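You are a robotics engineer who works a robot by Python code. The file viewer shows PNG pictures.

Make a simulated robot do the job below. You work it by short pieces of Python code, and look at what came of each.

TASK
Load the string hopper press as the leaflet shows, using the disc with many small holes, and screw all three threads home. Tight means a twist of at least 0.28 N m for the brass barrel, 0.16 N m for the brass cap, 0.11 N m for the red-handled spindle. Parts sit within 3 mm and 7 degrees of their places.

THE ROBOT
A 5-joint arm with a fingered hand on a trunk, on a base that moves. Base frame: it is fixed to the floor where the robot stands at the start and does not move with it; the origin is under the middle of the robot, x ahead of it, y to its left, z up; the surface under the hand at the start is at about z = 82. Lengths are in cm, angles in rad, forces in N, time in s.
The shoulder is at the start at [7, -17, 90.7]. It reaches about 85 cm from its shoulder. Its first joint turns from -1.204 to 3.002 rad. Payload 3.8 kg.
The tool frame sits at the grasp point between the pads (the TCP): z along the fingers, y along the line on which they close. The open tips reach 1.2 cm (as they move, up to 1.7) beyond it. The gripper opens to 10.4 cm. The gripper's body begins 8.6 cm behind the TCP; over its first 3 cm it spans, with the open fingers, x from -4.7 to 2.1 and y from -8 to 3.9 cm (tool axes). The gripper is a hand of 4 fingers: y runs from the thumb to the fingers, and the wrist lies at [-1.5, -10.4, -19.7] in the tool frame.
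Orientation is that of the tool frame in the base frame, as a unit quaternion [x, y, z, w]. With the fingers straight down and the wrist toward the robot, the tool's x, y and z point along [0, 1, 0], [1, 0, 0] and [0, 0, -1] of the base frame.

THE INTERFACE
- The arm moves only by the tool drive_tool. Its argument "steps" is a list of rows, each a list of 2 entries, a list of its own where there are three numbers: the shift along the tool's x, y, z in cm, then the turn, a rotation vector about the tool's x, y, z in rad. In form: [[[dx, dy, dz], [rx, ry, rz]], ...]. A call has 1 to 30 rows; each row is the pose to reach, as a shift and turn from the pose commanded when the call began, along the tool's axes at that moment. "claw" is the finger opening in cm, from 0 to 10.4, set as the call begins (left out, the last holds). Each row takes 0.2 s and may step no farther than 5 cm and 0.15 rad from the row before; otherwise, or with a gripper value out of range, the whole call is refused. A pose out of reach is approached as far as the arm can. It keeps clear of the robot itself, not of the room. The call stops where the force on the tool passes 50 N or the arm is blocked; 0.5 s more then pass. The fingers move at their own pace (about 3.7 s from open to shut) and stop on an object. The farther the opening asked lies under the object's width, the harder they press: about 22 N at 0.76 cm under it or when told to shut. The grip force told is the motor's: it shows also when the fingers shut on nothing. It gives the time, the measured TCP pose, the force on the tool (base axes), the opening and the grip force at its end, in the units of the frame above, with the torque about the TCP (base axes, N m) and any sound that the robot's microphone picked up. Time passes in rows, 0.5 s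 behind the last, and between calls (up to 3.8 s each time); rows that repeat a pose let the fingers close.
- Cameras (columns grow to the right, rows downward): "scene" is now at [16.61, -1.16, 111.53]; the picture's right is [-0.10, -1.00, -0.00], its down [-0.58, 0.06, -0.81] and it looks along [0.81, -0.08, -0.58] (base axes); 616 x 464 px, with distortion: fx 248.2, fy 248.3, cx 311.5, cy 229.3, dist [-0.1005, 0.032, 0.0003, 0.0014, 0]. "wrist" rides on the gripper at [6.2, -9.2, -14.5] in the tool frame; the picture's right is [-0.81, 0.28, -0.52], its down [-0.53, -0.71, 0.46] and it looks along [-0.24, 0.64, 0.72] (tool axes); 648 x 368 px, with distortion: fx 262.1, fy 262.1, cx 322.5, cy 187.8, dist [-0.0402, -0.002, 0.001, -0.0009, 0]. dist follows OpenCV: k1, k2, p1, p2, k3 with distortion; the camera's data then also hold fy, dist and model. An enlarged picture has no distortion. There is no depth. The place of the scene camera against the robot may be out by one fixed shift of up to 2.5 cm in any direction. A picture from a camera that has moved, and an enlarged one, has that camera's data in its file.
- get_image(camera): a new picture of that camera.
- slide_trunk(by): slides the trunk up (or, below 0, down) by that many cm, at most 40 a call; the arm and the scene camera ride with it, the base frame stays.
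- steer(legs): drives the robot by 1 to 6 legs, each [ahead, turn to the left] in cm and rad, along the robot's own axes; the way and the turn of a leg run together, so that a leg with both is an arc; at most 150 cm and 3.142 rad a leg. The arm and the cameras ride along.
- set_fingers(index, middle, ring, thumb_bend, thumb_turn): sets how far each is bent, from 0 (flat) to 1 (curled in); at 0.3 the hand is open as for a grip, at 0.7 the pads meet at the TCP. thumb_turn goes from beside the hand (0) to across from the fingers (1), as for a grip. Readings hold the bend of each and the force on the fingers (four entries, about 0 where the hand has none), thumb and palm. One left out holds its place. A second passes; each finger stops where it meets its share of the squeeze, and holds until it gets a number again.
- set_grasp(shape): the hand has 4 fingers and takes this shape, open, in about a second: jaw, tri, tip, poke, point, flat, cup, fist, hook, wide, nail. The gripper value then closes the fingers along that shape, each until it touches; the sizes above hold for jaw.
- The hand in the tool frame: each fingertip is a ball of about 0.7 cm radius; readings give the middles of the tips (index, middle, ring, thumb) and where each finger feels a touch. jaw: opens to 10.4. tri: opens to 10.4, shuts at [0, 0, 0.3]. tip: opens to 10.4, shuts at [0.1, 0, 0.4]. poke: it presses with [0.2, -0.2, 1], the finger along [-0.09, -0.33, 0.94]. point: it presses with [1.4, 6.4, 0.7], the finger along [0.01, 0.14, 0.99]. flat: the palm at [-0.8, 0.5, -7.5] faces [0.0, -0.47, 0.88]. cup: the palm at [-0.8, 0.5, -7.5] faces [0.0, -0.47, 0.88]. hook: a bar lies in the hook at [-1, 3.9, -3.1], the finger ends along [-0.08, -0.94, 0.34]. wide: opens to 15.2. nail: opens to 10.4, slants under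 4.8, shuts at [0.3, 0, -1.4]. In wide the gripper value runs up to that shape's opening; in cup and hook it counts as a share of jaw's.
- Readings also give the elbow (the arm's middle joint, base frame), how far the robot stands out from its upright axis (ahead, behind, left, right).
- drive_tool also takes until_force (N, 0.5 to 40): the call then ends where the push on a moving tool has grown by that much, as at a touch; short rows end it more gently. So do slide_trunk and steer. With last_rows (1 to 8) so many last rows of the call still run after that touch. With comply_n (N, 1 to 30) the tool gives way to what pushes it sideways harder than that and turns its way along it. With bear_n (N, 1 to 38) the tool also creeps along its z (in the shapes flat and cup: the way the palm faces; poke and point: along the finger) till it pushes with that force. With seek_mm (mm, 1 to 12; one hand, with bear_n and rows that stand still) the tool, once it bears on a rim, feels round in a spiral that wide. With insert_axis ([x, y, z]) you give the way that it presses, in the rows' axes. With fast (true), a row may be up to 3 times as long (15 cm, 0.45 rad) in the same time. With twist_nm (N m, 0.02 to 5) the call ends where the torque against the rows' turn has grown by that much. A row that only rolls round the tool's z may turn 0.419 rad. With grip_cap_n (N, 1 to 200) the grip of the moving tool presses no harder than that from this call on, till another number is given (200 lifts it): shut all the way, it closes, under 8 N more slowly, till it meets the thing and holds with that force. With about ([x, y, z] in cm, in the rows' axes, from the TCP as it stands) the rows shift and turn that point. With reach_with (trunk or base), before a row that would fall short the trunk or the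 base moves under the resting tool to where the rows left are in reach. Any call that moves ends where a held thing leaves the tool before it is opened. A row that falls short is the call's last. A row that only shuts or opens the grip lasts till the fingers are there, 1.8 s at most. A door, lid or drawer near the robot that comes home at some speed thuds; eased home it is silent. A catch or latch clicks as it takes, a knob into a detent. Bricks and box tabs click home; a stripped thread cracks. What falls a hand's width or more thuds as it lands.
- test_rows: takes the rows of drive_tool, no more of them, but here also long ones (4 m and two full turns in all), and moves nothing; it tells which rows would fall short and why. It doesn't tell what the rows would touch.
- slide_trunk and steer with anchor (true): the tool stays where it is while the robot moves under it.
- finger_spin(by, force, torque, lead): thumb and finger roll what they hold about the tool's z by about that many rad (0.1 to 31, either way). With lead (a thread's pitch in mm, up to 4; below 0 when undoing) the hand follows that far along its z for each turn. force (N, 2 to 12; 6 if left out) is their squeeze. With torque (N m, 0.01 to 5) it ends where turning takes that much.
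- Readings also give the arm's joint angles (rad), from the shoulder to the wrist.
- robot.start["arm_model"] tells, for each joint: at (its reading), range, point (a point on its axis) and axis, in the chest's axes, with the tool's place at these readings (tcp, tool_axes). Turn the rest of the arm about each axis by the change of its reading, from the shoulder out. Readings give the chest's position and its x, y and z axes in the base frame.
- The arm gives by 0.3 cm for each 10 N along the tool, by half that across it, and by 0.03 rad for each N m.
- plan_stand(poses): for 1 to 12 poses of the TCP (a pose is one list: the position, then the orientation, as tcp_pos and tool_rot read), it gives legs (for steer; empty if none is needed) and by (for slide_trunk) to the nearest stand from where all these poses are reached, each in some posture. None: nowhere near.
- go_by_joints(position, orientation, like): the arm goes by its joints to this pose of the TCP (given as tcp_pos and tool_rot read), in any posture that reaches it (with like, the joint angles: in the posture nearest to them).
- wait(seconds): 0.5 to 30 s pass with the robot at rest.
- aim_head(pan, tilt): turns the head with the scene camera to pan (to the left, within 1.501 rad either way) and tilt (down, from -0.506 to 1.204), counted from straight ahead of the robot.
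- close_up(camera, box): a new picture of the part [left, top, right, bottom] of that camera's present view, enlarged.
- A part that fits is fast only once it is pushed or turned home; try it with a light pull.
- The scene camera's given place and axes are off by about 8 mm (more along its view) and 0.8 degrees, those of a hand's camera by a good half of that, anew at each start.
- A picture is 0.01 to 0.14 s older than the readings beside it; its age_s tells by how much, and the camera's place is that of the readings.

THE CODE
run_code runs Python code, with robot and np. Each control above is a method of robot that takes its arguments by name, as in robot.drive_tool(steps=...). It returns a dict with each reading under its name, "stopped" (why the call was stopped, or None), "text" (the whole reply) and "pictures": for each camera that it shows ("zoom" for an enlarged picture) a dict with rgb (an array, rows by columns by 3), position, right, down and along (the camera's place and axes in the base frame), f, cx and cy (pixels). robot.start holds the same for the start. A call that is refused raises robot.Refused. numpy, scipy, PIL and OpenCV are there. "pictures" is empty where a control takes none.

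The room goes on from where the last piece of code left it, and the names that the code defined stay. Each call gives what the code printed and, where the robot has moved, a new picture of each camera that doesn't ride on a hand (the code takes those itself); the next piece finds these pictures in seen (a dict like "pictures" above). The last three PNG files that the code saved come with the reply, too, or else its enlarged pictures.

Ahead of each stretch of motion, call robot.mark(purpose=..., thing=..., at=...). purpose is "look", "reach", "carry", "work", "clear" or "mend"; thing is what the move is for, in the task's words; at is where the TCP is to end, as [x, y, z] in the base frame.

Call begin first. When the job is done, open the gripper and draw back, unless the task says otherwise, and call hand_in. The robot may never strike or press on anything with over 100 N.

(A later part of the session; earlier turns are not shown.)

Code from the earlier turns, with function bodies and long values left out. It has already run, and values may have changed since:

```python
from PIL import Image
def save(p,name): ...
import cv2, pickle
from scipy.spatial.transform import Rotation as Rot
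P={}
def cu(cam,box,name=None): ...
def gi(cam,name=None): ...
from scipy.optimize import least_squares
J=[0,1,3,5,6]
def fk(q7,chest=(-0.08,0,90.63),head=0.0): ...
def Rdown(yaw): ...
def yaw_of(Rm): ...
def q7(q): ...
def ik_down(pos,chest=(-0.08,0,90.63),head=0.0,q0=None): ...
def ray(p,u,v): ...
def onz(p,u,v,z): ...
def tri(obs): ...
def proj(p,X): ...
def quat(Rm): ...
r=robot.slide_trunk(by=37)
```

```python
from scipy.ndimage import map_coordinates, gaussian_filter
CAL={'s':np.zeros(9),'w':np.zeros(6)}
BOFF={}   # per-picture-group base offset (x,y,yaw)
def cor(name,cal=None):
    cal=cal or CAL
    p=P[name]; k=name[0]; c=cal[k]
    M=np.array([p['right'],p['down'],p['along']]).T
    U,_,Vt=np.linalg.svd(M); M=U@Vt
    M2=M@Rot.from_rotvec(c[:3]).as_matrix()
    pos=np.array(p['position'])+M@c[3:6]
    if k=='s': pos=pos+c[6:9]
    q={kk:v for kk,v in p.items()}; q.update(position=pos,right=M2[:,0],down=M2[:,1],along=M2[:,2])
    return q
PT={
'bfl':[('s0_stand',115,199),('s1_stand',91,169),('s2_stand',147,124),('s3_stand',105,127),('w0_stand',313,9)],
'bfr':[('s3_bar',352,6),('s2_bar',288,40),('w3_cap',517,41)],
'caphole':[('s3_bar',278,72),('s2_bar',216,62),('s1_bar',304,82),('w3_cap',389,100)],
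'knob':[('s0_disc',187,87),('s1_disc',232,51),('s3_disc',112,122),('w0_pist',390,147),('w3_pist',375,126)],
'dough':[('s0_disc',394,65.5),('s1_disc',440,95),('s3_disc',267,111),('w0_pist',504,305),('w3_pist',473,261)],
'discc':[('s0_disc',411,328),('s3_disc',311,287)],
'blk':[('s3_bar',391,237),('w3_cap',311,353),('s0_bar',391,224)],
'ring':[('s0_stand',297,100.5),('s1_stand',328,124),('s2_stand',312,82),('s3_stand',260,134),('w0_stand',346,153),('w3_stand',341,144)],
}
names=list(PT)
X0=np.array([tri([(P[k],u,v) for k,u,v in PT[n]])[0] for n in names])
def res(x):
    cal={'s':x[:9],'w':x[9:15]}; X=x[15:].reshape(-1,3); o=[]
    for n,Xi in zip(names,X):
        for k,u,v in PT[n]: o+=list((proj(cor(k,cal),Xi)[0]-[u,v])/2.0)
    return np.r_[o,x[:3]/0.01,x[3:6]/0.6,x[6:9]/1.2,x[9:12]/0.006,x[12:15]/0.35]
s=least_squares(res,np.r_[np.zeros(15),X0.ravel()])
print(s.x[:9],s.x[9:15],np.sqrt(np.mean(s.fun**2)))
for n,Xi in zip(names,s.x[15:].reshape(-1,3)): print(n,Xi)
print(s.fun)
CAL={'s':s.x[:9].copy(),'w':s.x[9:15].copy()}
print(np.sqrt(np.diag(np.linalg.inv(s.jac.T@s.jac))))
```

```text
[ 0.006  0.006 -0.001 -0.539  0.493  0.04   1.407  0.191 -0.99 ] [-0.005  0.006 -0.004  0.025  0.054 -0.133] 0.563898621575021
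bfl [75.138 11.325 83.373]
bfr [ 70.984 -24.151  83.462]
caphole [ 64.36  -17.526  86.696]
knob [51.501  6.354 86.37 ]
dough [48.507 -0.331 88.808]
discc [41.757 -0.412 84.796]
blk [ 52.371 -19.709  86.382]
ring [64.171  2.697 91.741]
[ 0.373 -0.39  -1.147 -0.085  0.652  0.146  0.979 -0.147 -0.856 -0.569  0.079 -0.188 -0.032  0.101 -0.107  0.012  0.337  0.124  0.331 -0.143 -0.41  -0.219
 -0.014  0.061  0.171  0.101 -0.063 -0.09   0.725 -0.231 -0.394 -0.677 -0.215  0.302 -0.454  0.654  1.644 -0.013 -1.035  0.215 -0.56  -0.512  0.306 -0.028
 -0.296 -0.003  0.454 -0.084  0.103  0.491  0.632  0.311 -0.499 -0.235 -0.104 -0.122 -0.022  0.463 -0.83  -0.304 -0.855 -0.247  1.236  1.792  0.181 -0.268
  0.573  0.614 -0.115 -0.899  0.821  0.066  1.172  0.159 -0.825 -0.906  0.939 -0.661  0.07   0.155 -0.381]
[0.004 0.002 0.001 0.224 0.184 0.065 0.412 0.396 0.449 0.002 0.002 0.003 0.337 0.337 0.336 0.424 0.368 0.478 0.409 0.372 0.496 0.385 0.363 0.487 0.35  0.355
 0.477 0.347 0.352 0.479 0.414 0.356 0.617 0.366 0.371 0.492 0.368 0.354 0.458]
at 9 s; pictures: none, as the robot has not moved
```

```python
def circ(c,n=120,a0=0,a1=2*np.pi):
    t=np.linspace(a0,a1,n,endpoint=False)
    X=np.c_[c[3]*np.cos(t),c[3]*np.sin(t),0*t]
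    if len(c)>4: X=Rot.from_rotvec([c[4],c[5],0]).apply(X)
    return X+np.array(c[:3])
_G={}
def gimg(name):
    key=(name,id(P[name]['rgb']))
    if key not in _G: _G[key]=gaussian_filter(np.asarray(P[name]['rgb'],float),(0.8,0.8,0))
    return _G[key]
def snap(name,c,w=4,arc=None,n=120,thr=2.5):
    p=cor(name)
    az=np.arctan2(p['position'][1]-c[1],p['position'][0]-c[0])
    a0,a1=(0,2*np.pi) if arc is None else (az+arc[0],az+arc[1])
    uv=proj(p,circ(c,n,a0,a1)); uv2=proj(p,circ(c,n,a0+1e-3,a1+1e-3))
    t=uv2-uv; t/=np.linalg.norm(t,axis=1)[:,None]; nn=np.c_[t[:,1],-t[:,0]]
    im=gimg(name); ss=np.arange(-w-.5,w+.51,0.25); out=[]
    for a,b in zip(uv,nn):
        q=a+ss[:,None]*b
        if q.min()<1 or q[:,0].max()>im.shape[1]-2 or q[:,1].max()>im.shape[0]-2: continue
        pr=np.array([map_coordinates(im[...,k],[q[:,1],q[:,0]],order=1) for k in range(3)])
        g=np.linalg.norm(pr[:,4:]-pr[:,:-4],axis=0); i=g.argmax()
        if g[i]>thr and 0<i<len(g)-1: out.append(a+ss[i+2]*b)
    return np.array(out).reshape(-1,2)
def cdist(p,c,pts):
    uv=proj(p,circ(c,360)); d=((pts[:,None]-uv[None])**2).sum(2); i=d.argmin(1)
    t=uv[(i+1)%360]-uv[i-1]; t/=np.linalg.norm(t,axis=1)[:,None]
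    e=pts-uv[i]; return e[:,0]*t[:,1]-e[:,1]*t[:,0]
def fitc(views,c0,ws=(6,3,2),arc=None,free=(0,1,2,3)):
    c=np.array(c0,float); free=list(free)
    for w in ws:
        E={k:snap(k,c,w,arc) for k in views}; E={k:v for k,v in E.items() if len(v)>3}
        C={k:cor(k) for k in E}
        def f(x):
            cc=c.copy(); cc[free]=x; return np.concatenate([cdist(C[k],cc,E[k]) for k in E])
        s=least_squares(f,c[free],loss='cauchy',f_scale=0.7); c[free]=s.x
    return c,E,np.median(abs(s.fun))
def overlay(name,cs,out=None,pts=None,sc=1.5):
    im=cv2.resize(np.asarray(P[name]['rgb']).astype(np.uint8),None,fx=sc,fy=sc,interpolation=cv2.INTER_CUBIC); p=cor(name)
    for c in cs:
        for u,v in (proj(p,circ(c,90))+.5)*sc-.5:
            if 0<=u<im.shape[1]-1 and 0<=v<im.shape[0]-1: cv2.circle(im,(int(round(u)),int(round(v))),1,(0,255,255),-1)
    if pts is not None:
        for u,v in (proj(p,pts)+.5)*sc-.5: cv2.drawMarker(im,(int(round(u)),int(round(v))),(255,0,255),cv2.MARKER_CROSS,8)
    if out: Image.fromarray(im).save(out)
    return im
SV=['s0_stand','s1_stand','s2_stand','s3_stand','w0_stand','w3_stand']; DV=['s0_disc','s1_disc','s3_disc']; PV=DV+['w0_pist','w3_pist']; BV=['s0_bar','s1_bar','s2_bar','s3_bar']
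def rad(k,u,v,c): return np.linalg.norm(onz(cor(k),u,v,c[2])[:2]-np.array(c[:2]))
print(rad('s0_stand',181,103,[64.17,2.7,91.74]),rad('s0_stand',203,101,[64.17,2.7,91.74]),rad('s0_disc',305,338,[41.76,-.41,84.8]),rad('s0_disc',330,68,[48.5,-.33,88.8]),rad('s0_disc',158,88,[51.5,6.35,86.37]))
print(tri([(cor('s0_bar'),297,152),(cor('s3_bar'),304,271)]),tri([(cor('s0_disc'),194,126),(cor('s3_disc'),121,139),(cor('w0_pist'),392,153)]))
print(tri([(cor('s0_bar'),345,77),(cor('s3_bar'),345,148),(cor('w3_cap'),325,290)]))
```

```text
3.775202661917904 3.077495227646497 2.84978882493284 1.8758283667618676 0.9461343233548996
(array([ 47.84 , -13.584,  92.33 ]), [np.float64(0.03785668986636698), np.float64(0.03785668986637017)]) (array([51.383,  6.341, 84.9  ]), [np.float64(0.02490042205842883), np.float64(0.045017329323070565), np.float64(0.024035330146750095)])
(array([ 54.748, -17.845,  91.268]), [np.float64(0.07879711664620699), np.float64(0.026184431231991413), np.float64(0.07628527158680656)])
at 9 s; pictures: none, as the robot has not moved
```

```python
C={}; EDG={}
near=(-1.3,1.3); far=(np.pi-1.0,np.pi+1.0)
spec={
'ring_o':(SV,[64.17,2.7,91.74,3.75],None),
'ring_i':(SV,[64.17,2.7,91.74,3.07],None),
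'disc':(DV,[41.76,-.41,84.8,2.83],None),
'dough':(PV,[48.5,-.33,88.8,1.85],None),
'knob':(PV,[51.5,6.35,86.37,.9],None),
'pist':(PV,[51.5,6.35,84.9,2.35],None),
'bar_o':(BV,[47.9,-13.6,92.3,2.8],None),
'bar_i':(BV,[47.9,-13.6,92.3,2.55],None),
}
for n,(V,c0,arc) in spec.items():
    C[n],EDG[n],e=fitc(V,c0,ws=(3,2,2),arc=arc); print(n,C[n],e,{k:len(v) for k,v in EDG[n].items()})
def mosaic(l,out): 
    h=max(a.shape[0] for a in l); Image.fromarray(np.hstack([np.pad(a,((0,h-a.shape[0]),(0,0),(0,0))) for a in l])).save(out)
cs=list(C.values())
mosaic([overlay('s0_stand',cs),overlay('w0_stand',cs)],'a.png')
mosaic([overlay('s0_disc',cs),overlay('s3_disc',cs)],'b.png')
mosaic([overlay('s0_bar',cs),overlay('s3_bar',cs)],'c.png')
```

```text
ring_o [64.202  2.642 91.823  3.785] 0.47241433442172964 {'s0_stand': 119, 's1_stand': 119, 's2_stand': 120, 's3_stand': 97, 'w0_stand': 120, 'w3_stand': 120}
ring_i [64.199  2.644 91.828  3.078] 0.43600224775545215 {'s0_stand': 112, 's1_stand': 114, 's2_stand': 110, 's3_stand': 84, 'w0_stand': 106, 'w3_stand': 120}
disc [41.565 -0.364 84.995  2.812] 0.21773886556309865 {'s0_disc': 114, 's1_disc': 114, 's3_disc': 71}
dough [48.582 -0.402 88.814  1.893] 0.4116764797217096 {'s0_disc': 102, 's1_disc': 84, 's3_disc': 98, 'w0_pist': 78, 'w3_pist': 111}
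knob [51.525  6.367 86.387  0.898] 0.5062715255688865 {'s0_disc': 120, 's1_disc': 120, 's3_disc': 108, 'w0_pist': 108, 'w3_pist': 120}
pist [51.525  6.36  84.782  2.459] 0.5903439997551072 {'s0_disc': 101, 's1_disc': 102, 's3_disc': 99, 'w0_pist': 107, 'w3_pist': 119}
bar_o [ 47.801 -13.522  92.33    2.773] 0.7033838705301918 {'s0_bar': 89, 's1_bar': 85, 's2_bar': 93, 's3_bar': 99}
bar_i [ 47.879 -13.58   92.405   2.629] 0.4300861311184587 {'s0_bar': 118, 's1_bar': 76, 's2_bar': 120, 's3_bar': 120}
at 9 s; pictures: a.png, b.png, c.png
```

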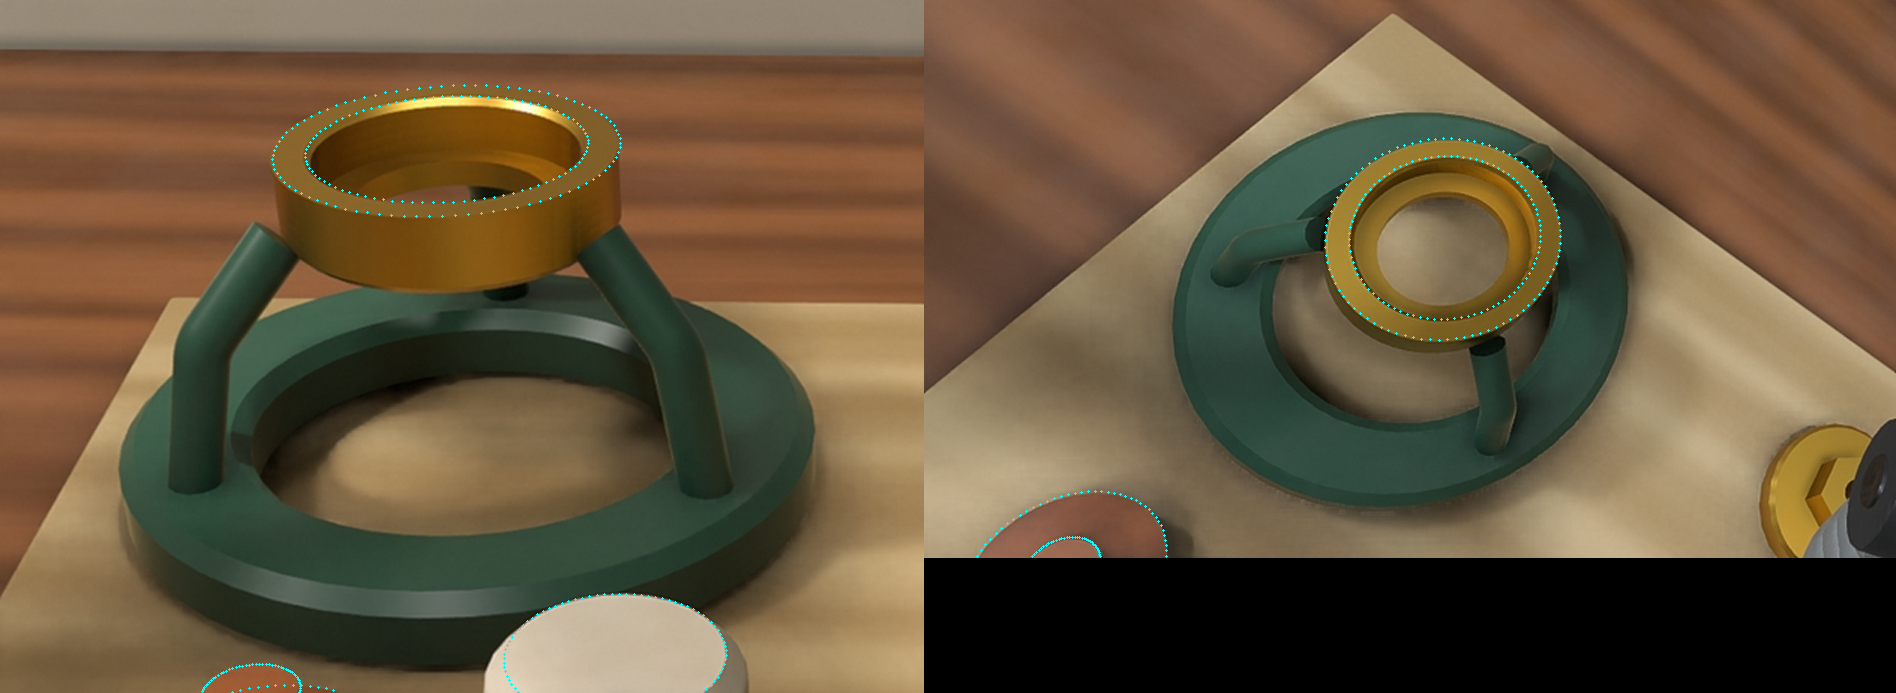

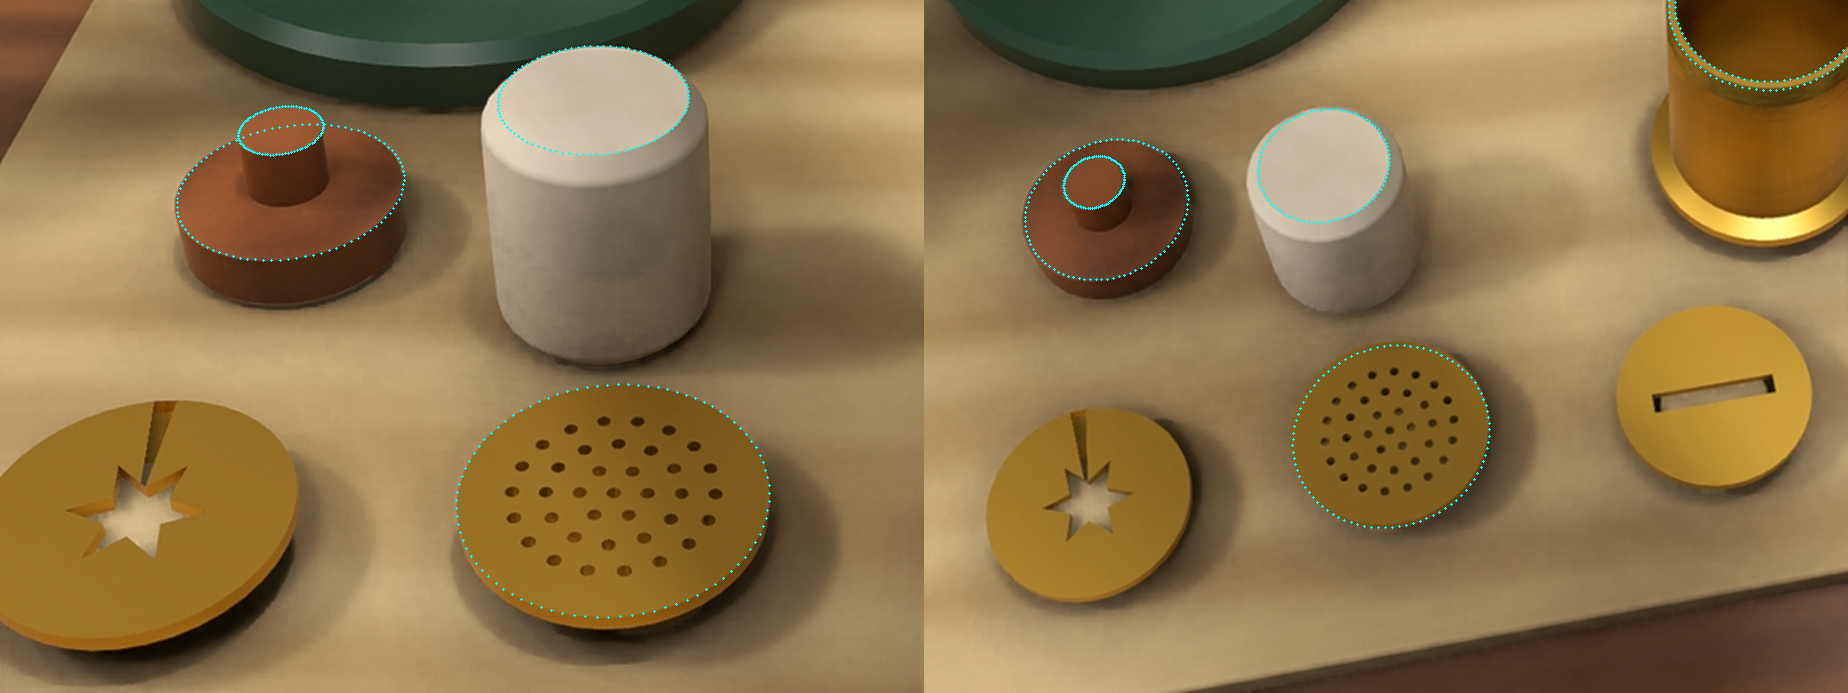

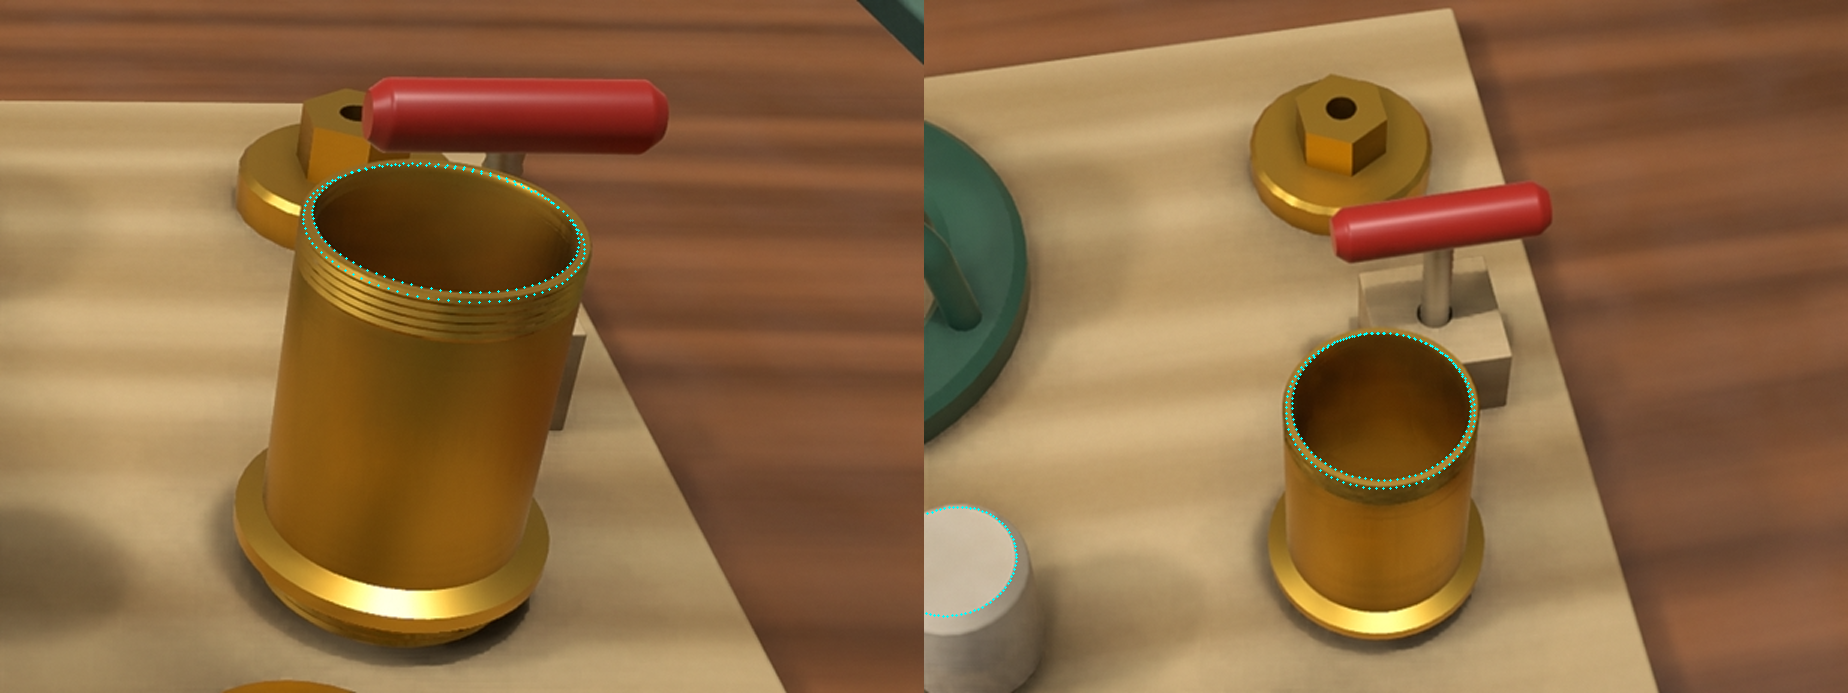

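```python
def zon(k,u,v,cxy,r,farside=False):
    o,d=ray(cor(k),u,v); e=o[:2]-np.array(cxy[:2]); a=d[:2]@d[:2]; b=2*e@d[:2]; c=e@e-r*r
    t=(-b+(1 if farside else -1)*np.sqrt(max(b*b-4*a*c,0)))/(2*a); return (o+t*d)[2]
rc=C['ring_o']
print('ledge z',zon('s0_stand',305,108,rc,2.93,True),zon('s0_stand',305,101,rc,2.93,True),'chamfer z',zon('s0_stand',305,71,rc,2.93,True),'bottom',zon('s0_stand',290,192,rc,3.78))
print(fitc(['w0_stand','w3_stand'],[64.2,2.64,90.4,2.15],ws=(4,2)) [0])
print(fitc(['s0_stand','s1_stand','s2_stand','s3_stand'],[64.2,2.64,91.66,2.92],ws=(2,2),arc=far,free=(2,3)) [0])
bc=[47.88,-13.58]
print('barrel far r',fitc(BV,[47.88,-13.58,92.4,2.85],ws=(3,2),arc=far,free=(3,))[0])
print('barrel: thread end',zon('s0_bar',305,228,bc,2.88),'flange top',zon('s0_bar',270,392,bc,2.88),'flange edge',zon('s0_bar',270,412,bc,3.55),zon('s0_bar',270,422,bc,3.55),'bottom',zon('s0_bar',270,432,bc,2.88))
print(fitc(['s0_bar','s1_bar','s3_bar'],[47.88,-13.58,84.7,3.55],ws=(3,2),arc=(-1.9,1.9),free=(2,3))[0])
print('cap',fitc(['s3_bar','w3_cap','s2_bar'],[64.36,-17.53,84.9,3.05],ws=(4,2))[0], rad('s3_bar',218,100,[64.36,-17.53,84.6]),zon('s3_bar',255,153,[64.36,-17.53],3.3))
hexv=[onz(cor('w3_cap'),u,v,86.7) for u,v in [(377,72),(407,70),(419,98),(401,129),(371,131),(359,103)]]
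print(np.array(hexv)-[64.36,-17.53,0])
print('handle ends',onz(cor('s3_bar'),274,157,91.27),onz(cor('s3_bar'),418,138,91.27),'shaft',tri([(cor('s3_bar'),341,210),(cor('w3_cap'),302,294)]))
print('dough r',rad('s0_disc',322,80,[48.58,-.4,88.4]),'pist bottom',zon('s0_disc',185,202,C['pist'],2.46),'disc bottom',zon('s0_disc',405,419,C['disc'],2.81))
im=np.asarray(P['s2_bar']['rgb']).astype(np.uint8)[120:350,270:390]
Image.fromarray(cv2.resize(im,None,fx=4,fy=4,interpolation=cv2.INTER_CUBIC)).save('a.png')
im=np.asarray(P['l3']['rgb']).astype(np.uint8)[180:340,100:200]; im2=np.asarray(P['l3']['rgb']).astype(np.uint8)[70:230,330:470]
Image.fromarray(cv2.resize(np.hstack([im,im2]),None,fx=5,fy=5,interpolation=cv2.INTER_CUBIC)).save('b.png')
```

```text
ledge z 90.27147946486825 90.52962154951705 chamfer z 91.620089761862 bottom 90.20797248818687
[64.255  2.622 90.333  2.191]
[64.2    2.64  91.62   3.048]
barrel far r [ 47.88  -13.58   92.4     2.854]
barrel: thread end 91.41944862508709 flange top 85.13670528687143 flange edge 84.88254922992441 84.46096404151302 bottom 83.4103461347736
[ 47.88  -13.58   84.834   3.502]
cap [ 64.352 -17.507  84.946   3.146] 3.347271077115518 83.5564968281493
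[[ 1.048  1.364 86.7  ]
 [ 1.801 -0.196 86.7  ]
 [ 0.741 -1.562 86.7  ]
 [-1.074 -1.363 86.7  ]
 [-1.777  0.178 86.7  ]
 [-0.759  1.513 86.7  ]]
handle ends [ 55.243 -14.443  91.27 ] [ 54.343 -21.408  91.27 ] shaft (array([ 54.506, -17.764,  86.753]), [np.float64(0.004524177886336727), np.float64(0.004524177886335245)])
dough r 2.208833155212168 pist bottom 83.57819333600885 disc bottom 84.68723404782396
at 9 s; pictures: a.png, b.png
```

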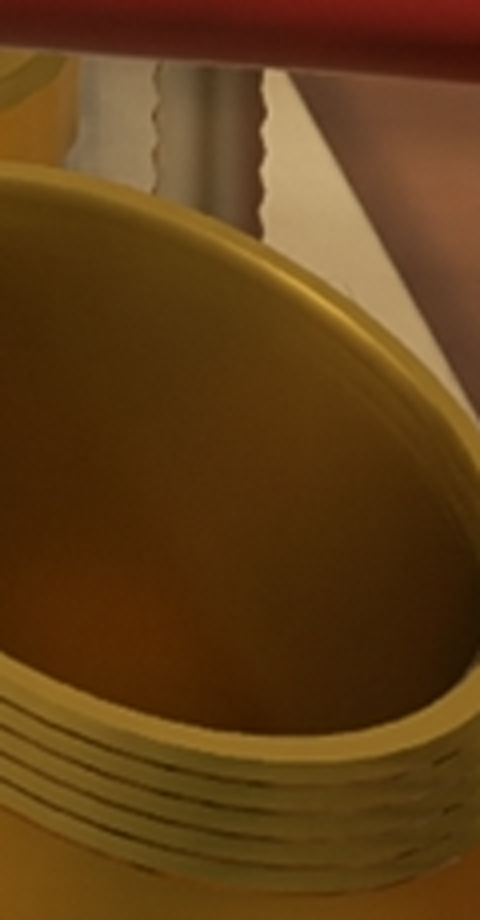

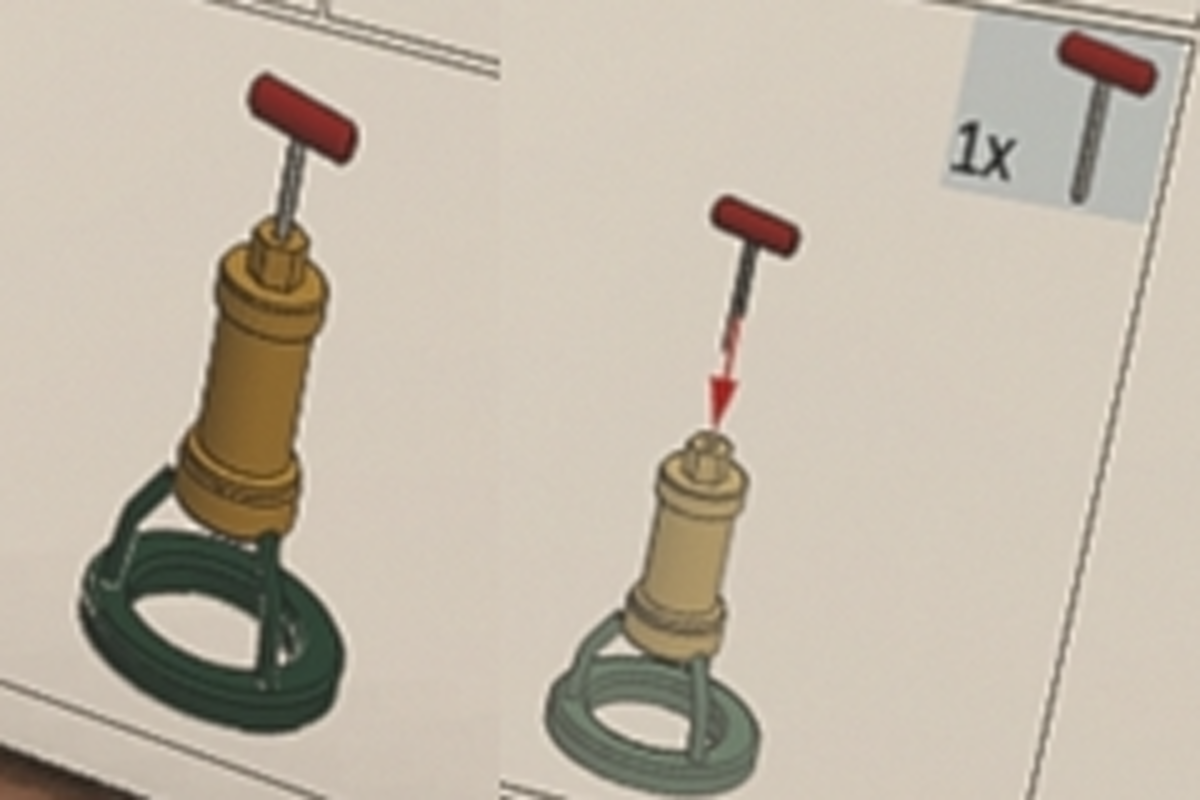

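```python
ST=dict(r)
def upd(r):
    global ST
    ST=r; return r
def cur(): return np.array(ST['tcp_pos']),Rot.from_quat(ST['tool_rot']).as_matrix()
CMD=list(cur())
def rows_for(poses,base=None):
    p0,Rm0=base or CMD
    return [[(Rm0.T@(np.array(p)-p0)).tolist(),Rot.from_matrix(Rm0.T@Rm).as_rotvec().tolist()] for p,Rm in poses]
QN=np.array([.5,-.05,1.8,-1.7,-.1])
ch=ST['chest position']
for h in (0.2,0.3):
    for pos in ([41.6,-.4,85.5],[41.6,-.4,92],[47.9,-13.6,91],[49,-12,99],[51.5,6.4,86],[53,6,104],[49,0,100],[64.4,-17.5,85],[54.7,-17.8,100],[64.2,2.6,93],[64.2,2.6,112]):
        pl=Rot.from_euler('z',-h).apply(pos)
        q,y,e=ik_down(pl,ch,0,QN)
        t=robot.test_rows(steps=rows_for([([66,-12,130],Rdown(0.06)),([62,-14,108],Rdown(0.05)),(pl,Rdown(y))]))['text']
        print(h,pos,q,round(y,2),round(e,2),'|',t.split('\n')[0][:200])
pl=Rot.from_euler('z',-.3).apply([64.2,2.6,99])
for dy in (0.05,0.1,0.2,0.4):
    print(dy,robot.test_rows(steps=rows_for([([66,-12,130],Rdown(0.06)),([62,-14,108],Rdown(0.05)),(pl,Rdown(0)),(pl,Rdown(dy))]))['text'])
```

```text
0.2 [41.6, -0.4, 85.5] [-0.152 -0.218  2.223 -1.454 -0.363] 0.26 0.0 | would fall short: row 1, 2, 3 (row 1: joint 4 at its end (1 is at the shoulder); short by 23.3 cm and 0.052 rad; no clear posture reaches the last pose from here; it does with the base -10.0 cm ahead 
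0.2 [41.6, -0.4, 92] [-0.032 -0.233  2.37  -1.729 -0.394] 0.31 0.0 | would fall short: row 1, 2, 3 (row 1: joint 4 at its end (1 is at the shoulder); short by 23.3 cm and 0.052 rad; no clear posture reaches the last pose from here; with reach_with the robot looks for a
0.2 [47.9, -13.6, 91] [ 0.021  0.227  2.265 -1.677  0.384] -0.32 0.0 | would fall short: row 1, 2, 3 (row 1: joint 4 at its end (1 is at the shoulder); short by 23.3 cm and 0.052 rad; another posture of the arm reaches the last pose; with reach_with the robot looks for a
0.2 [49, -12, 99] [ 0.252  0.187  2.351 -1.984  0.303] -0.29 0.0 | would fall short: row 1, 2, 3 (row 1: joint 4 at its end (1 is at the shoulder); short by 23.3 cm and 0.052 rad; another posture of the arm reaches the last pose; with reach_with the robot looks for a
0.2 [51.5, 6.4, 86] [ 0.189 -0.259  1.836 -1.431 -0.431] 0.4 0.0 | would fall short: row 1, 2, 3 (row 1: joint 4 at its end (1 is at the shoulder); short by 23.3 cm and 0.052 rad; no clear posture reaches the last pose from here; it does with the base -10.0 cm ahead 
0.2 [53, 6, 104] [ 0.557 -0.267  2.026 -1.989 -0.381] 0.45 0.0 | would fall short: row 1, 2, 3 (row 1: joint 4 at its end (1 is at the shoulder); short by 23.3 cm and 0.052 rad; no clear posture reaches the last pose from here; with reach_with the robot looks for a
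0.2 [49, 0, 100] [ 0.345 -0.164  2.249 -1.969 -0.258] 0.26 0.0 | would fall short: row 1, 2, 3 (row 1: joint 4 at its end (1 is at the shoulder); short by 23.3 cm and 0.052 rad; another posture of the arm reaches the last pose; with reach_with the robot looks for a
0.2 [64.4, -17.5, 85] [ 0.38   0.262  1.513 -1.3    0.411] -0.43 0.0 | would fall short: row 1, 2, 3 (row 1: joint 4 at its end (1 is at the shoulder); short by 23.3 cm and 0.052 rad; another posture of the arm reaches the last pose; with reach_with the robot looks for a
0.2 [54.7, -17.8, 100] [ 0.375  0.338  2.147 -1.968  0.539] -0.57 0.0 | would fall short: row 1, 2, 3 (row 1: joint 4 at its end (1 is at the shoulder); short by 23.3 cm and 0.052 rad; another posture of the arm reaches the last pose; with reach_with the robot looks for a
0.2 [64.2, 2.6, 93] [ 0.565 -0.095  1.539 -1.465 -0.134] 0.16 0.0 | would fall short: row 1, 2, 3 (row 1: joint 4 at its end (1 is at the shoulder); short by 23.3 cm and 0.052 rad; another posture of the arm reaches the last pose; with reach_with the robot looks for a
0.2 [64.2, 2.6, 112] [ 0.916 -0.102  1.649 -1.925 -0.103] 0.16 0.0 | would fall short: row 1, 2, 3 (row 1: joint 4 at its end (1 is at the shoulder); short by 23.3 cm and 0.052 rad; another posture of the arm reaches the last pose; with reach_with the robot looks for a
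0.3 [41.6, -0.4, 85.5] [-0.195 -0.094  2.275 -1.44  -0.153] 0.1 0.0 | would fall short: row 1, 2, 3 (row 1: joint 4 at its end (1 is at the shoulder); short by 23.3 cm and 0.052 rad; another posture of the arm reaches the last pose; with reach_with the robot looks for a
0.3 [41.6, -0.4, 92] [-0.074 -0.101  2.43  -1.717 -0.167] 0.13 0.0 | would fall short: row 1, 2, 3 (row 1: joint 4 at its end (1 is at the shoulder); short by 23.3 cm and 0.052 rad; another posture of the arm reaches the last pose; with reach_with the robot looks for a
0.3 [47.9, -13.6, 91] [-0.047  0.375  2.31  -1.72   0.653] -0.53 0.0 | would fall short: row 1, 2, 3 (row 1: joint 4 at its end (1 is at the shoulder); short by 23.3 cm and 0.052 rad; another posture of the arm reaches the last pose; with reach_with the robot looks for a
0.3 [49, -12, 99] [ 0.182  0.334  2.398 -2.007  0.553] -0.52 0.61 | would fall short: row 1, 2, 3 (row 1: joint 4 at its end (1 is at the shoulder); short by 23.3 cm and 0.052 rad; no clear posture reaches the last pose from here; with reach_with the robot looks for a
0.3 [51.5, 6.4, 86] [ 0.151 -0.15   1.911 -1.433 -0.247] 0.22 0.0 | would fall short: row 1, 2, 3 (row 1: joint 4 at its end (1 is at the shoulder); short by 23.3 cm and 0.052 rad; another posture of the arm reaches the last pose; with reach_with the robot looks for a
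0.3 [53, 6, 104] [ 0.528 -0.142  2.113 -2.007 -0.204] 0.24 0.15 | would fall short: row 1, 2, 3 (row 1: joint 4 at its end (1 is at the shoulder); short by 23.3 cm and 0.052 rad; another posture of the arm reaches the last pose; with reach_with the robot looks for a
0.3 [49, 0, 100] [ 0.312 -0.029  2.323 -1.989 -0.045] 0.04 0.0 | would fall short: row 1, 2, 3 (row 1: joint 4 at its end (1 is at the shoulder); short by 23.3 cm and 0.052 rad; another posture of the arm reaches the last pose; with reach_with the robot looks for a
0.3 [64.4, -17.5, 85] [ 0.31   0.381  1.572 -1.357  0.629] -0.65 0.0 | would fall short: row 1, 2, 3 (row 1: joint 4 at its end (1 is at the shoulder); short by 23.3 cm and 0.052 rad; another posture of the arm reaches the last pose; with reach_with the robot looks for a
0.3 [54.7, -17.8, 100] [ 0.302  0.475  2.179 -2.007  0.782] -0.81 0.93 | would fall short: row 1, 2, 3 (row 1: joint 4 at its end (1 is at the shoulder); short by 23.3 cm and 0.052 rad; the last pose is in reach with the trunk moved by 5.0 cm; with reach_with the robot loo
0.3 [64.2, 2.6, 93] [ 0.518  0.02   1.629 -1.502  0.029] -0.03 0.0 | would fall short: row 1, 2, 3 (row 1: joint 4 at its end (1 is at the shoulder); short by 23.3 cm and 0.052 rad; another posture of the arm reaches the last pose; with reach_with the robot looks for a
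0.3 [64.2, 2.6, 112] [ 0.884  0.022  1.739 -1.978  0.023] -0.04 0.0 | would fall short: row 1, 2, 3 (row 1: joint 4 at its end (1 is at the shoulder); short by 23.3 cm and 0.052 rad; another posture of the arm reaches the last pose; with reach_with the robot looks for a
0.05 would fall short: row 1, 2, 3, 4 (row 1: joint 4 at its end (1 is at the shoulder); short by 23.3 cm and 0.052 rad; no clear posture reaches the last pose from here; with reach_with the robot looks for a place from which the rows are in reach)
fingertips at the last pose, as now bent (base frame): [[67.9, -15.4, 98.7], [68.1, -17.1, 98.6], [68.2, -18.8, 99.0], [56.3, -16.6, 98.8]]
0.1 would fall short: row 1, 2, 3, 4 (row 1: joint 4 at its end (1 is at the shoulder); short by 23.3 cm and 0.052 rad; no clear posture reaches the last pose from here; with reach_with the robot looks for a place from which the rows are in reach)
fingertips at the last pose, as now bent (base frame): [[67.9, -15.1, 98.7], [68.1, -16.8, 98.6], [68.3, -18.5, 99.0], [56.3, -16.9, 98.8]]
0.2 would fall short: row 1, 2, 3, 4 (row 1: joint 4 at its end (1 is at the shoulder); short by 23.3 cm and 0.052 rad; no clear posture reaches the last pose from here; with reach_with the robot looks for a place from which the rows are in reach)
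fingertips at the last pose, as now bent (base frame): [[67.7, -14.6, 98.7], [68.2, -16.2, 98.6], [68.5, -17.9, 99.0], [56.4, -17.5, 98.8]]
0.4 would fall short: row 1, 2, 3, 4 (row 1: joint 4 at its end (1 is at the shoulder); short by 23.3 cm and 0.052 rad; no clear posture reaches the last pose from here; with reach_with the robot looks for a place from which the rows are in reach)
fingertips at the last pose, as now bent (base frame): [[67.3, -13.5, 98.7], [68.0, -15.0, 98.6], [68.7, -16.6, 99.0], [56.7, -18.6, 98.8]]
at 9 s; pictures: scene
```

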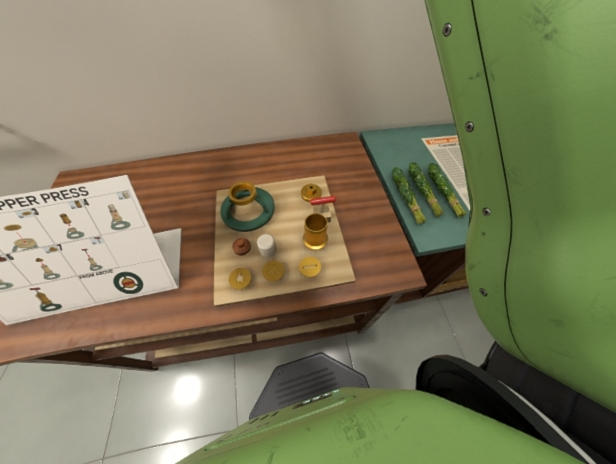

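```python
def chest():
    ax=np.array(ST['chest axes']); return np.array(ST['chest position']),np.arctan2(ax[0,1],ax[0,0])
def jpath(qa,qb,n):
    c,h=chest(); return [fk(q7(qa+(qb-qa)*s),c,h) for s in np.linspace(0,1,n+1)[1:]]
qa=np.array(ST['joint angles'])[J]
qm,_,_=ik_down(np.array([62,-15,104]),ch,0,QN); print(qm)
pre=jpath(qa,qm,18)
for h,bk in ((0.26,5),):
    org=-bk*np.array([np.cos(h/2),np.sin(h/2),0])
    for pos in ([41.6,-.4,85.5],[41.6,-.4,94],[47.9,-13.6,91],[49,-12,101],[51.5,6.4,86],[53,6,104],[49,0,100],[64.4,-17.5,85],[54.7,-17.8,100],[64.2,2.6,93],[64.2,2.6,112]):
        pl=Rot.from_euler('z',-h).apply(pos-org)
        q,y,e=ik_down(pl,ch,0,QN)
        t=robot.test_rows(steps=rows_for(pre+jpath(qm,q,8)))['text']
        print(h,pos,q,round(y,2),round(e,2),'|',t.split('\n')[0][:200])
pl=Rot.from_euler('z',-h).apply([64.2,2.6,99]-org); q,y,e=ik_down(pl,ch,0,QN)
for dy in (0.02,0.05,0.1,0.2,0.4):
    print(dy,robot.test_rows(steps=rows_for(pre+jpath(qm,q,3)+[(pl,Rdown(y+dy))]))['text'].split('\n')[0])
```

```text
[ 0.706 -0.009  1.74  -1.8   -0.011]
0.26 [41.6, -0.4, 85.5] [-0.031 -0.105  2.115 -1.446 -0.175] 0.14 0.0 | every row is in reach
0.26 [41.6, -0.4, 94] [ 0.122 -0.115  2.29  -1.776 -0.189] 0.17 0.0 | every row is in reach
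0.26 [47.9, -13.6, 91] [ 0.118  0.289  2.129 -1.665  0.489] -0.44 0.0 | every row is in reach
0.26 [49, -12, 101] [ 0.38   0.259  2.22  -2.007  0.407] -0.43 0.0 | every row is in reach
0.26 [51.5, 6.4, 86] [ 0.301 -0.157  1.699 -1.373 -0.251] 0.25 0.0 | every row is in reach
0.26 [53, 6, 104] [ 0.632 -0.155  1.888 -1.891 -0.209] 0.26 0.0 | every row is in reach
0.26 [49, 0, 100] [ 0.424 -0.057  2.113 -1.894 -0.086] 0.09 0.0 | every row is in reach
0.26 [64.4, -17.5, 85] [ 0.495  0.305  1.307 -1.227  0.455] -0.52 0.0 | every row is in reach
0.26 [54.7, -17.8, 100] [ 0.449  0.388  1.982 -1.906  0.603] -0.68 0.0 | every row is in reach
0.26 [64.2, 2.6, 93] [ 0.676 -0.013  1.341 -1.371 -0.017] 0.02 0.0 | every row is in reach
0.26 [64.2, 2.6, 112] [ 0.994 -0.014  1.457 -1.806 -0.013] 0.02 0.0 | every row is in reach
0.02 every row is in reach
0.05 every row is in reach
0.1 would fall short: row 22 (row 22: the arm can't take that pose from this posture; short by 0.1 cm and 0.087 rad; no clear posture reaches the last pose from here; with reach_with the robot looks for a place from which the rows are in reach)
0.2 would fall short: row 22 (row 22: the arm can't take that pose from this posture; short by 0.1 cm and 0.192 rad; no clear posture reaches the last pose from here; it does with the tool turned by [-0.14, -0.227, 0.0] rad about the base axes; with reach_with the robot looks for a place from which the rows are in reach)
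0.4 would fall short: row 22 (row 22: the arm can't take that pose from this posture; short by 0.1 cm and 0.384 rad; no clear posture reaches the last pose from here; it does with the tool turned by [-0.244, 0.087, 0.0] rad about the base axes; with reach_with the robot looks for a place from which the rows are in reach)
at 9 s; pictures: scene
```

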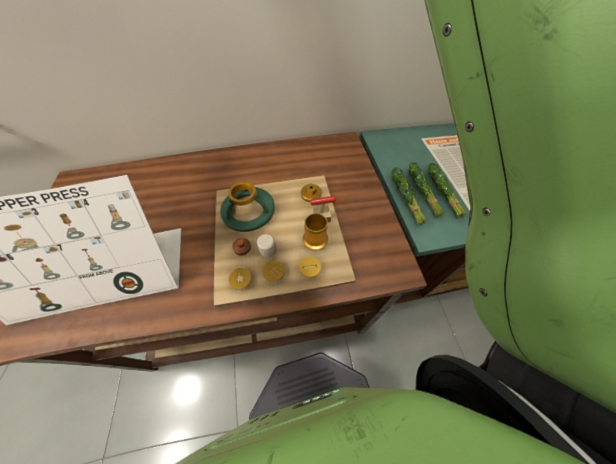

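```python
robot.mark(purpose='reach',thing='disc with many small holes',at=[54.1,8.3,153])
def show(r,keys=('stopped','clock','tcp_pos','tool_rot','contact_force','torque','grip_width','grasp_force','bend','finger forces','fingertips','joint angles','chest position')):
    print('; '.join(f"{k}: {r[k]}" for k in keys if k in r))
    known=set(robot.start)|{'text','pictures'}
    for k in r:
        if k not in known: print('  +',k,':',r[k])
r=upd(robot.steer(legs=[[-5,0.26]])); print(r['text'])
r=upd(robot.set_grasp(shape='tri')); show(r)
CMD=list(cur())
gi('scene','s4'); gi('wrist','w4')
```

```text
clock: 10.7
tcp_pos: [53.98, 8.46, 152.95]
tool_rot: [0.609, 0.793, 0.0, 0.0]
contact_force: [0.0, 0.4, 0.6]
torque: [0.0, -0.04, 0.01]
grip_width: 10.38
grasp_force: 0.0
shape: jaw
bend: [0.3, 0.3, 0.3, 0.3, 0.97]
finger forces: [0.0, 0.1, 0.0, 0.1, 0.1, 0.1]
fingertips: [[0.56, 5.76, 0.29], [-1.04, 5.99, 0.42], [-2.83, 5.95, -0.03], [0.04, -5.92, 0.24]]
joint angles: [2.218, -0.148, 0.0, 0.374, 0.0, -1.946, 0.148]
elbow: [29.07, -4.14, 150.46]
trunk travel left (down, up): [-72.9, 21.1]
robot x, y, heading: [-4.89, -0.73, 0.259]
stands out: [67.1, 27.2, 30.9, 30.9]
chest position: [-5.05, -0.43, 127.72]
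chest axes: [[0.9664, 0.2571, 0.0003], [-0.2571, 0.9664, -0.0003], [-0.0004, 0.0002, 1.0]]
head pan, tilt: [-0.298, 1.0]
stopped: None; clock: 11.6; tcp_pos: [54.16, 8.47, 153.01]; tool_rot: [0.609, 0.793, 0.0, 0.0]; contact_force: [0.7, -0.3, -0.2]; torque: [-0.04, 0.01, 0.0]; grip_width: 10.24; grasp_force: 0.0; bend: [0.31, 0.3, 0.93, 0.3, 0.97]; finger forces: [0.1, 0.0, 0.0, 0.0, 0.1, 0.1]; fingertips: [[0.71, 5.79, 0.33], [-0.92, 5.93, 0.4], [-2.51, -0.7, -5.24], [0.04, -5.92, 0.24]]; joint angles: [2.218, -0.148, 0.0, 0.374, 0.0, -1.946, 0.148]; chest position: [-5.0, -0.47, 127.72]
at 12 s; pictures: scene, s4.png, w4.png
```

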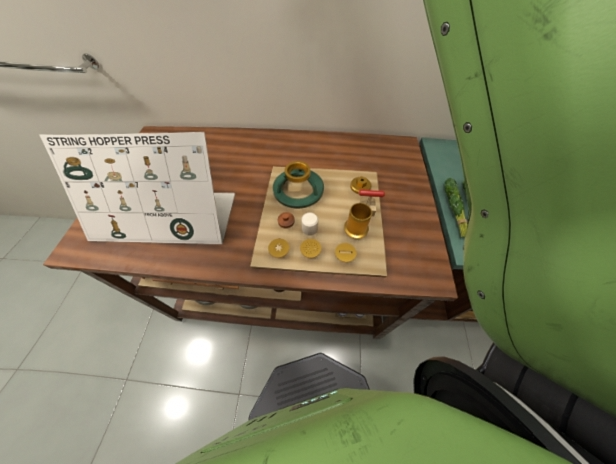

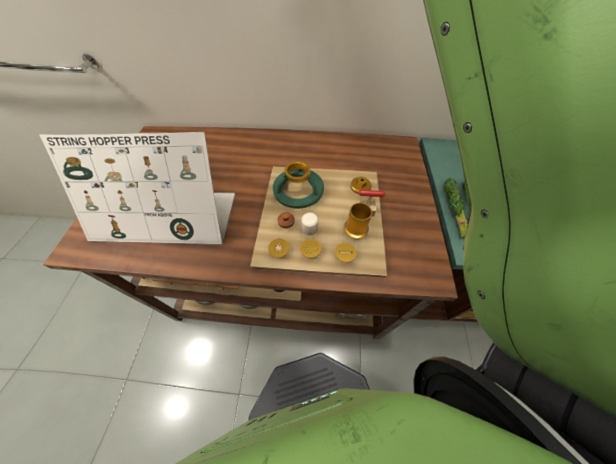

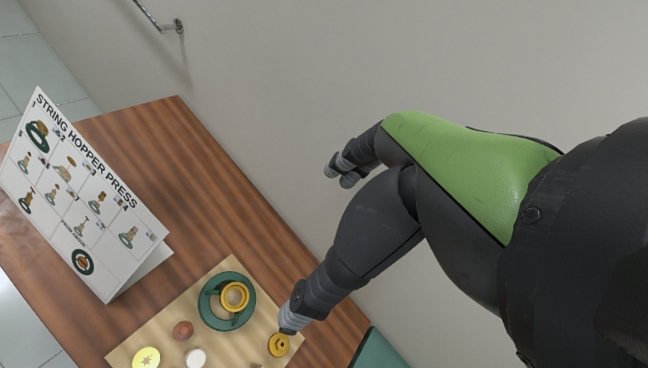

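```python
GS={}
def zoom(tag,cam,name,X,pad=6):
    k=cam[0]+tag
    if k not in P: P[k]=robot.get_image(camera=cam)['pictures'][cam]
    GS[tag]=ST
    uv=proj(cor(k),X); H,W=P[k]['rgb'].shape[:2]
    c=(uv.min(0)+uv.max(0))/2; w=max(np.ptp(uv[:,0])+2*pad,(np.ptp(uv[:,1])+2*pad)*W/H,W/6.); w=min(w,W); h=w*H/W
    l=int(np.clip(c[0]-w/2,0,W-w)); t=int(np.clip(c[1]-h/2,0,H-h))
    P[k+'_'+name]=robot.close_up(camera=cam,box=[l,t,int(l+w),int(t+h)])['pictures']['zoom']
    return k+'_'+name
for cam in ('scene','wrist'):
    zoom('4',cam,'stand',circ(C['ring_o'])); zoom('4',cam,'disc',np.vstack([circ(C['dough']),circ(C['pist']),circ(C['disc'])]))
def drive(poses,**kw):
    global CMD
    r=upd(robot.drive_tool(steps=rows_for(poses),**kw))
    p,Rm=cur()
    if r['stopped'] or any(k in kw for k in('bear_n','comply_n')): CMD=[p,Rm]
    else:
        pc,Rc=np.array(poses[-1][0],float),poses[-1][1]
        e=Rot.from_matrix(Rm@Rc.T).as_rotvec()
        print('err',p-pc,e)
        a=0.35 if np.linalg.norm(p-pc)<0.35 else 0.8
        CMD=[pc+a*(p-pc),Rot.from_rotvec(0.4*e).as_matrix()@Rc]
    return r
def dpose(p):
    c,h=chest(); q,y,e=ik_down(np.array(p,float),c,h,QN)
    if e>0.05: print('IK residual',p,e)
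    return (np.array(p,float),Rdown(y))
c,h=chest()
qa=np.array(ST['joint angles'])[J]; qb,yb,_=ik_down(np.array([46,0,101.]),c,h,QN)
n=22; ss=(1-np.cos(np.linspace(0,np.pi,n+1)[1:]))/2*0.6+0.4*np.linspace(0,1,n+1)[1:]
poses=[fk(q7(qa+(qb-qa)*s),c,h) for s in ss]
print(np.array([p for p,_ in poses])[::3], fk(q7(qa),c,h)[0]-CMD[0])
t=robot.test_rows(steps=rows_for(poses))['text']; print(t)
if t.startswith('every'):
    robot.mark(purpose='reach',thing='disc with many small holes',at=[41.6,-0.4,85.6])
    r=drive(poses,claw=7.2); show(r)
    gi('wrist','w5')
```

```text
[[ 54.99    8.85  152.109]
 [ 58.288   9.503 147.234]
 [ 61.539   9.77  139.165]
 [ 62.681   9.004 128.679]
 [ 60.485   7.018 117.894]
 [ 55.581   4.31  109.177]
 [ 50.05    1.737 103.667]
 [ 46.      0.    101.   ]] [0.022 0.193 0.057]
every row is in reach
fingertips at the last pose, as now bent (base frame): [[51.0, 2.9, 100.7], [51.8, 1.4, 100.6], [46.3, -2.6, 106.3], [40.5, -2.2, 100.8]]
err [-0.02  0.03  0.1 ] [ 0.008  0.004 -0.003]
stopped: None; clock: 17.1; tcp_pos: [45.98, 0.03, 101.1]; tool_rot: [0.559, 0.829, 0.002, -0.004]; contact_force: [0.7, 0.5, 0.6]; torque: [0.0, -0.03, -0.03]; grip_width: 7.15; grasp_force: 0.1; bend: [0.42, 0.43, 0.95, 0.43, 0.99]; finger forces: [0.1, 0.0, 0.0, 0.1, 0.0, 0.0]; fingertips: [[0.9, 4.36, 0.34], [-0.86, 4.27, 0.42], [-2.5, -0.69, -5.52], [0.02, -4.38, 0.31]]; joint angles: [0.4, -0.082, 0.0, 2.231, 0.0, -1.99, -0.115]; chest position: [-5.0, -0.46, 127.72]
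  + joints allow a turn about the tool's z of : [0.0, 0.0]
at 17 s; pictures: scene, w5.png
```

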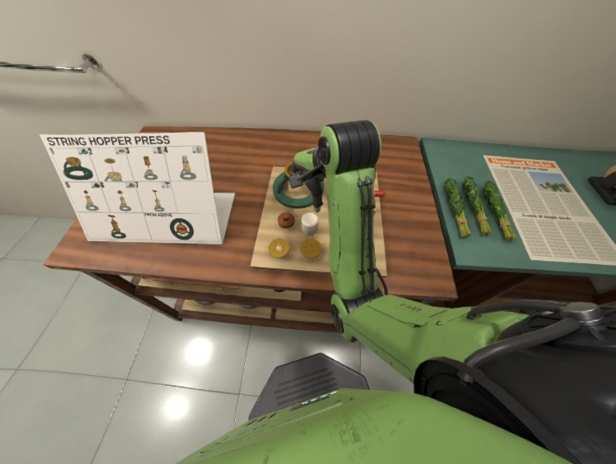

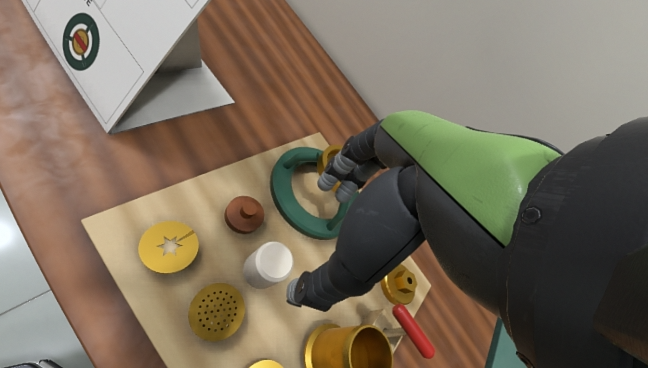

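```python
def tips(st=None):
    st=st or ST
    return Rot.from_quat(st['tool_rot']).apply(st['fingertips'])+np.array(st['tcp_pos'])
def ball_outline(p,X,r=0.7,n=40):
    d=X-p['position']; L=np.linalg.norm(d); d=d/L; a=np.cross(d,[0,0,1.]); a/=np.linalg.norm(a); b=np.cross(d,a)
    t=np.linspace(0,2*np.pi,n,endpoint=False); rr=r*L/np.sqrt(L*L-r*r)
    return X+rr*(np.outer(np.cos(t),a)+np.outer(np.sin(t),b))
def ov_tips(name,cs=(),st=None,sc=1.5,which=(0,1,3)):
    im=overlay(name,cs,sc=sc); p=cor(name)
    for X in tips(st)[list(which)]:
        for u,v in (proj(p,ball_outline(p,X))+.5)*sc-.5: cv2.circle(im,(int(round(u)),int(round(v))),1,(255,0,255),-1)
    return im
for n in ('disc','dough','pist'): zoom('5','wrist',n,circ(C[n]),pad=10)
zoom('5','wrist','bar',circ(C['bar_o']))
zoom('5','wrist','ft',tips()[:2],pad=18); zoom('5','wrist','th',tips()[3:],pad=25)
zoom('5','scene','ft',tips()[[0,1,3]])
cs=list(C.values())
mosaic([overlay('w5_disc',cs),overlay('w5_pist',cs)],'a.png')
mosaic([ov_tips('w5_ft',cs),ov_tips('w5_th',cs)],'b.png')
mosaic([overlay('s4_disc',cs),ov_tips('s5_ft',cs)],'c.png')
```

```text
at 17 s; pictures: a.png, b.png, c.png
```

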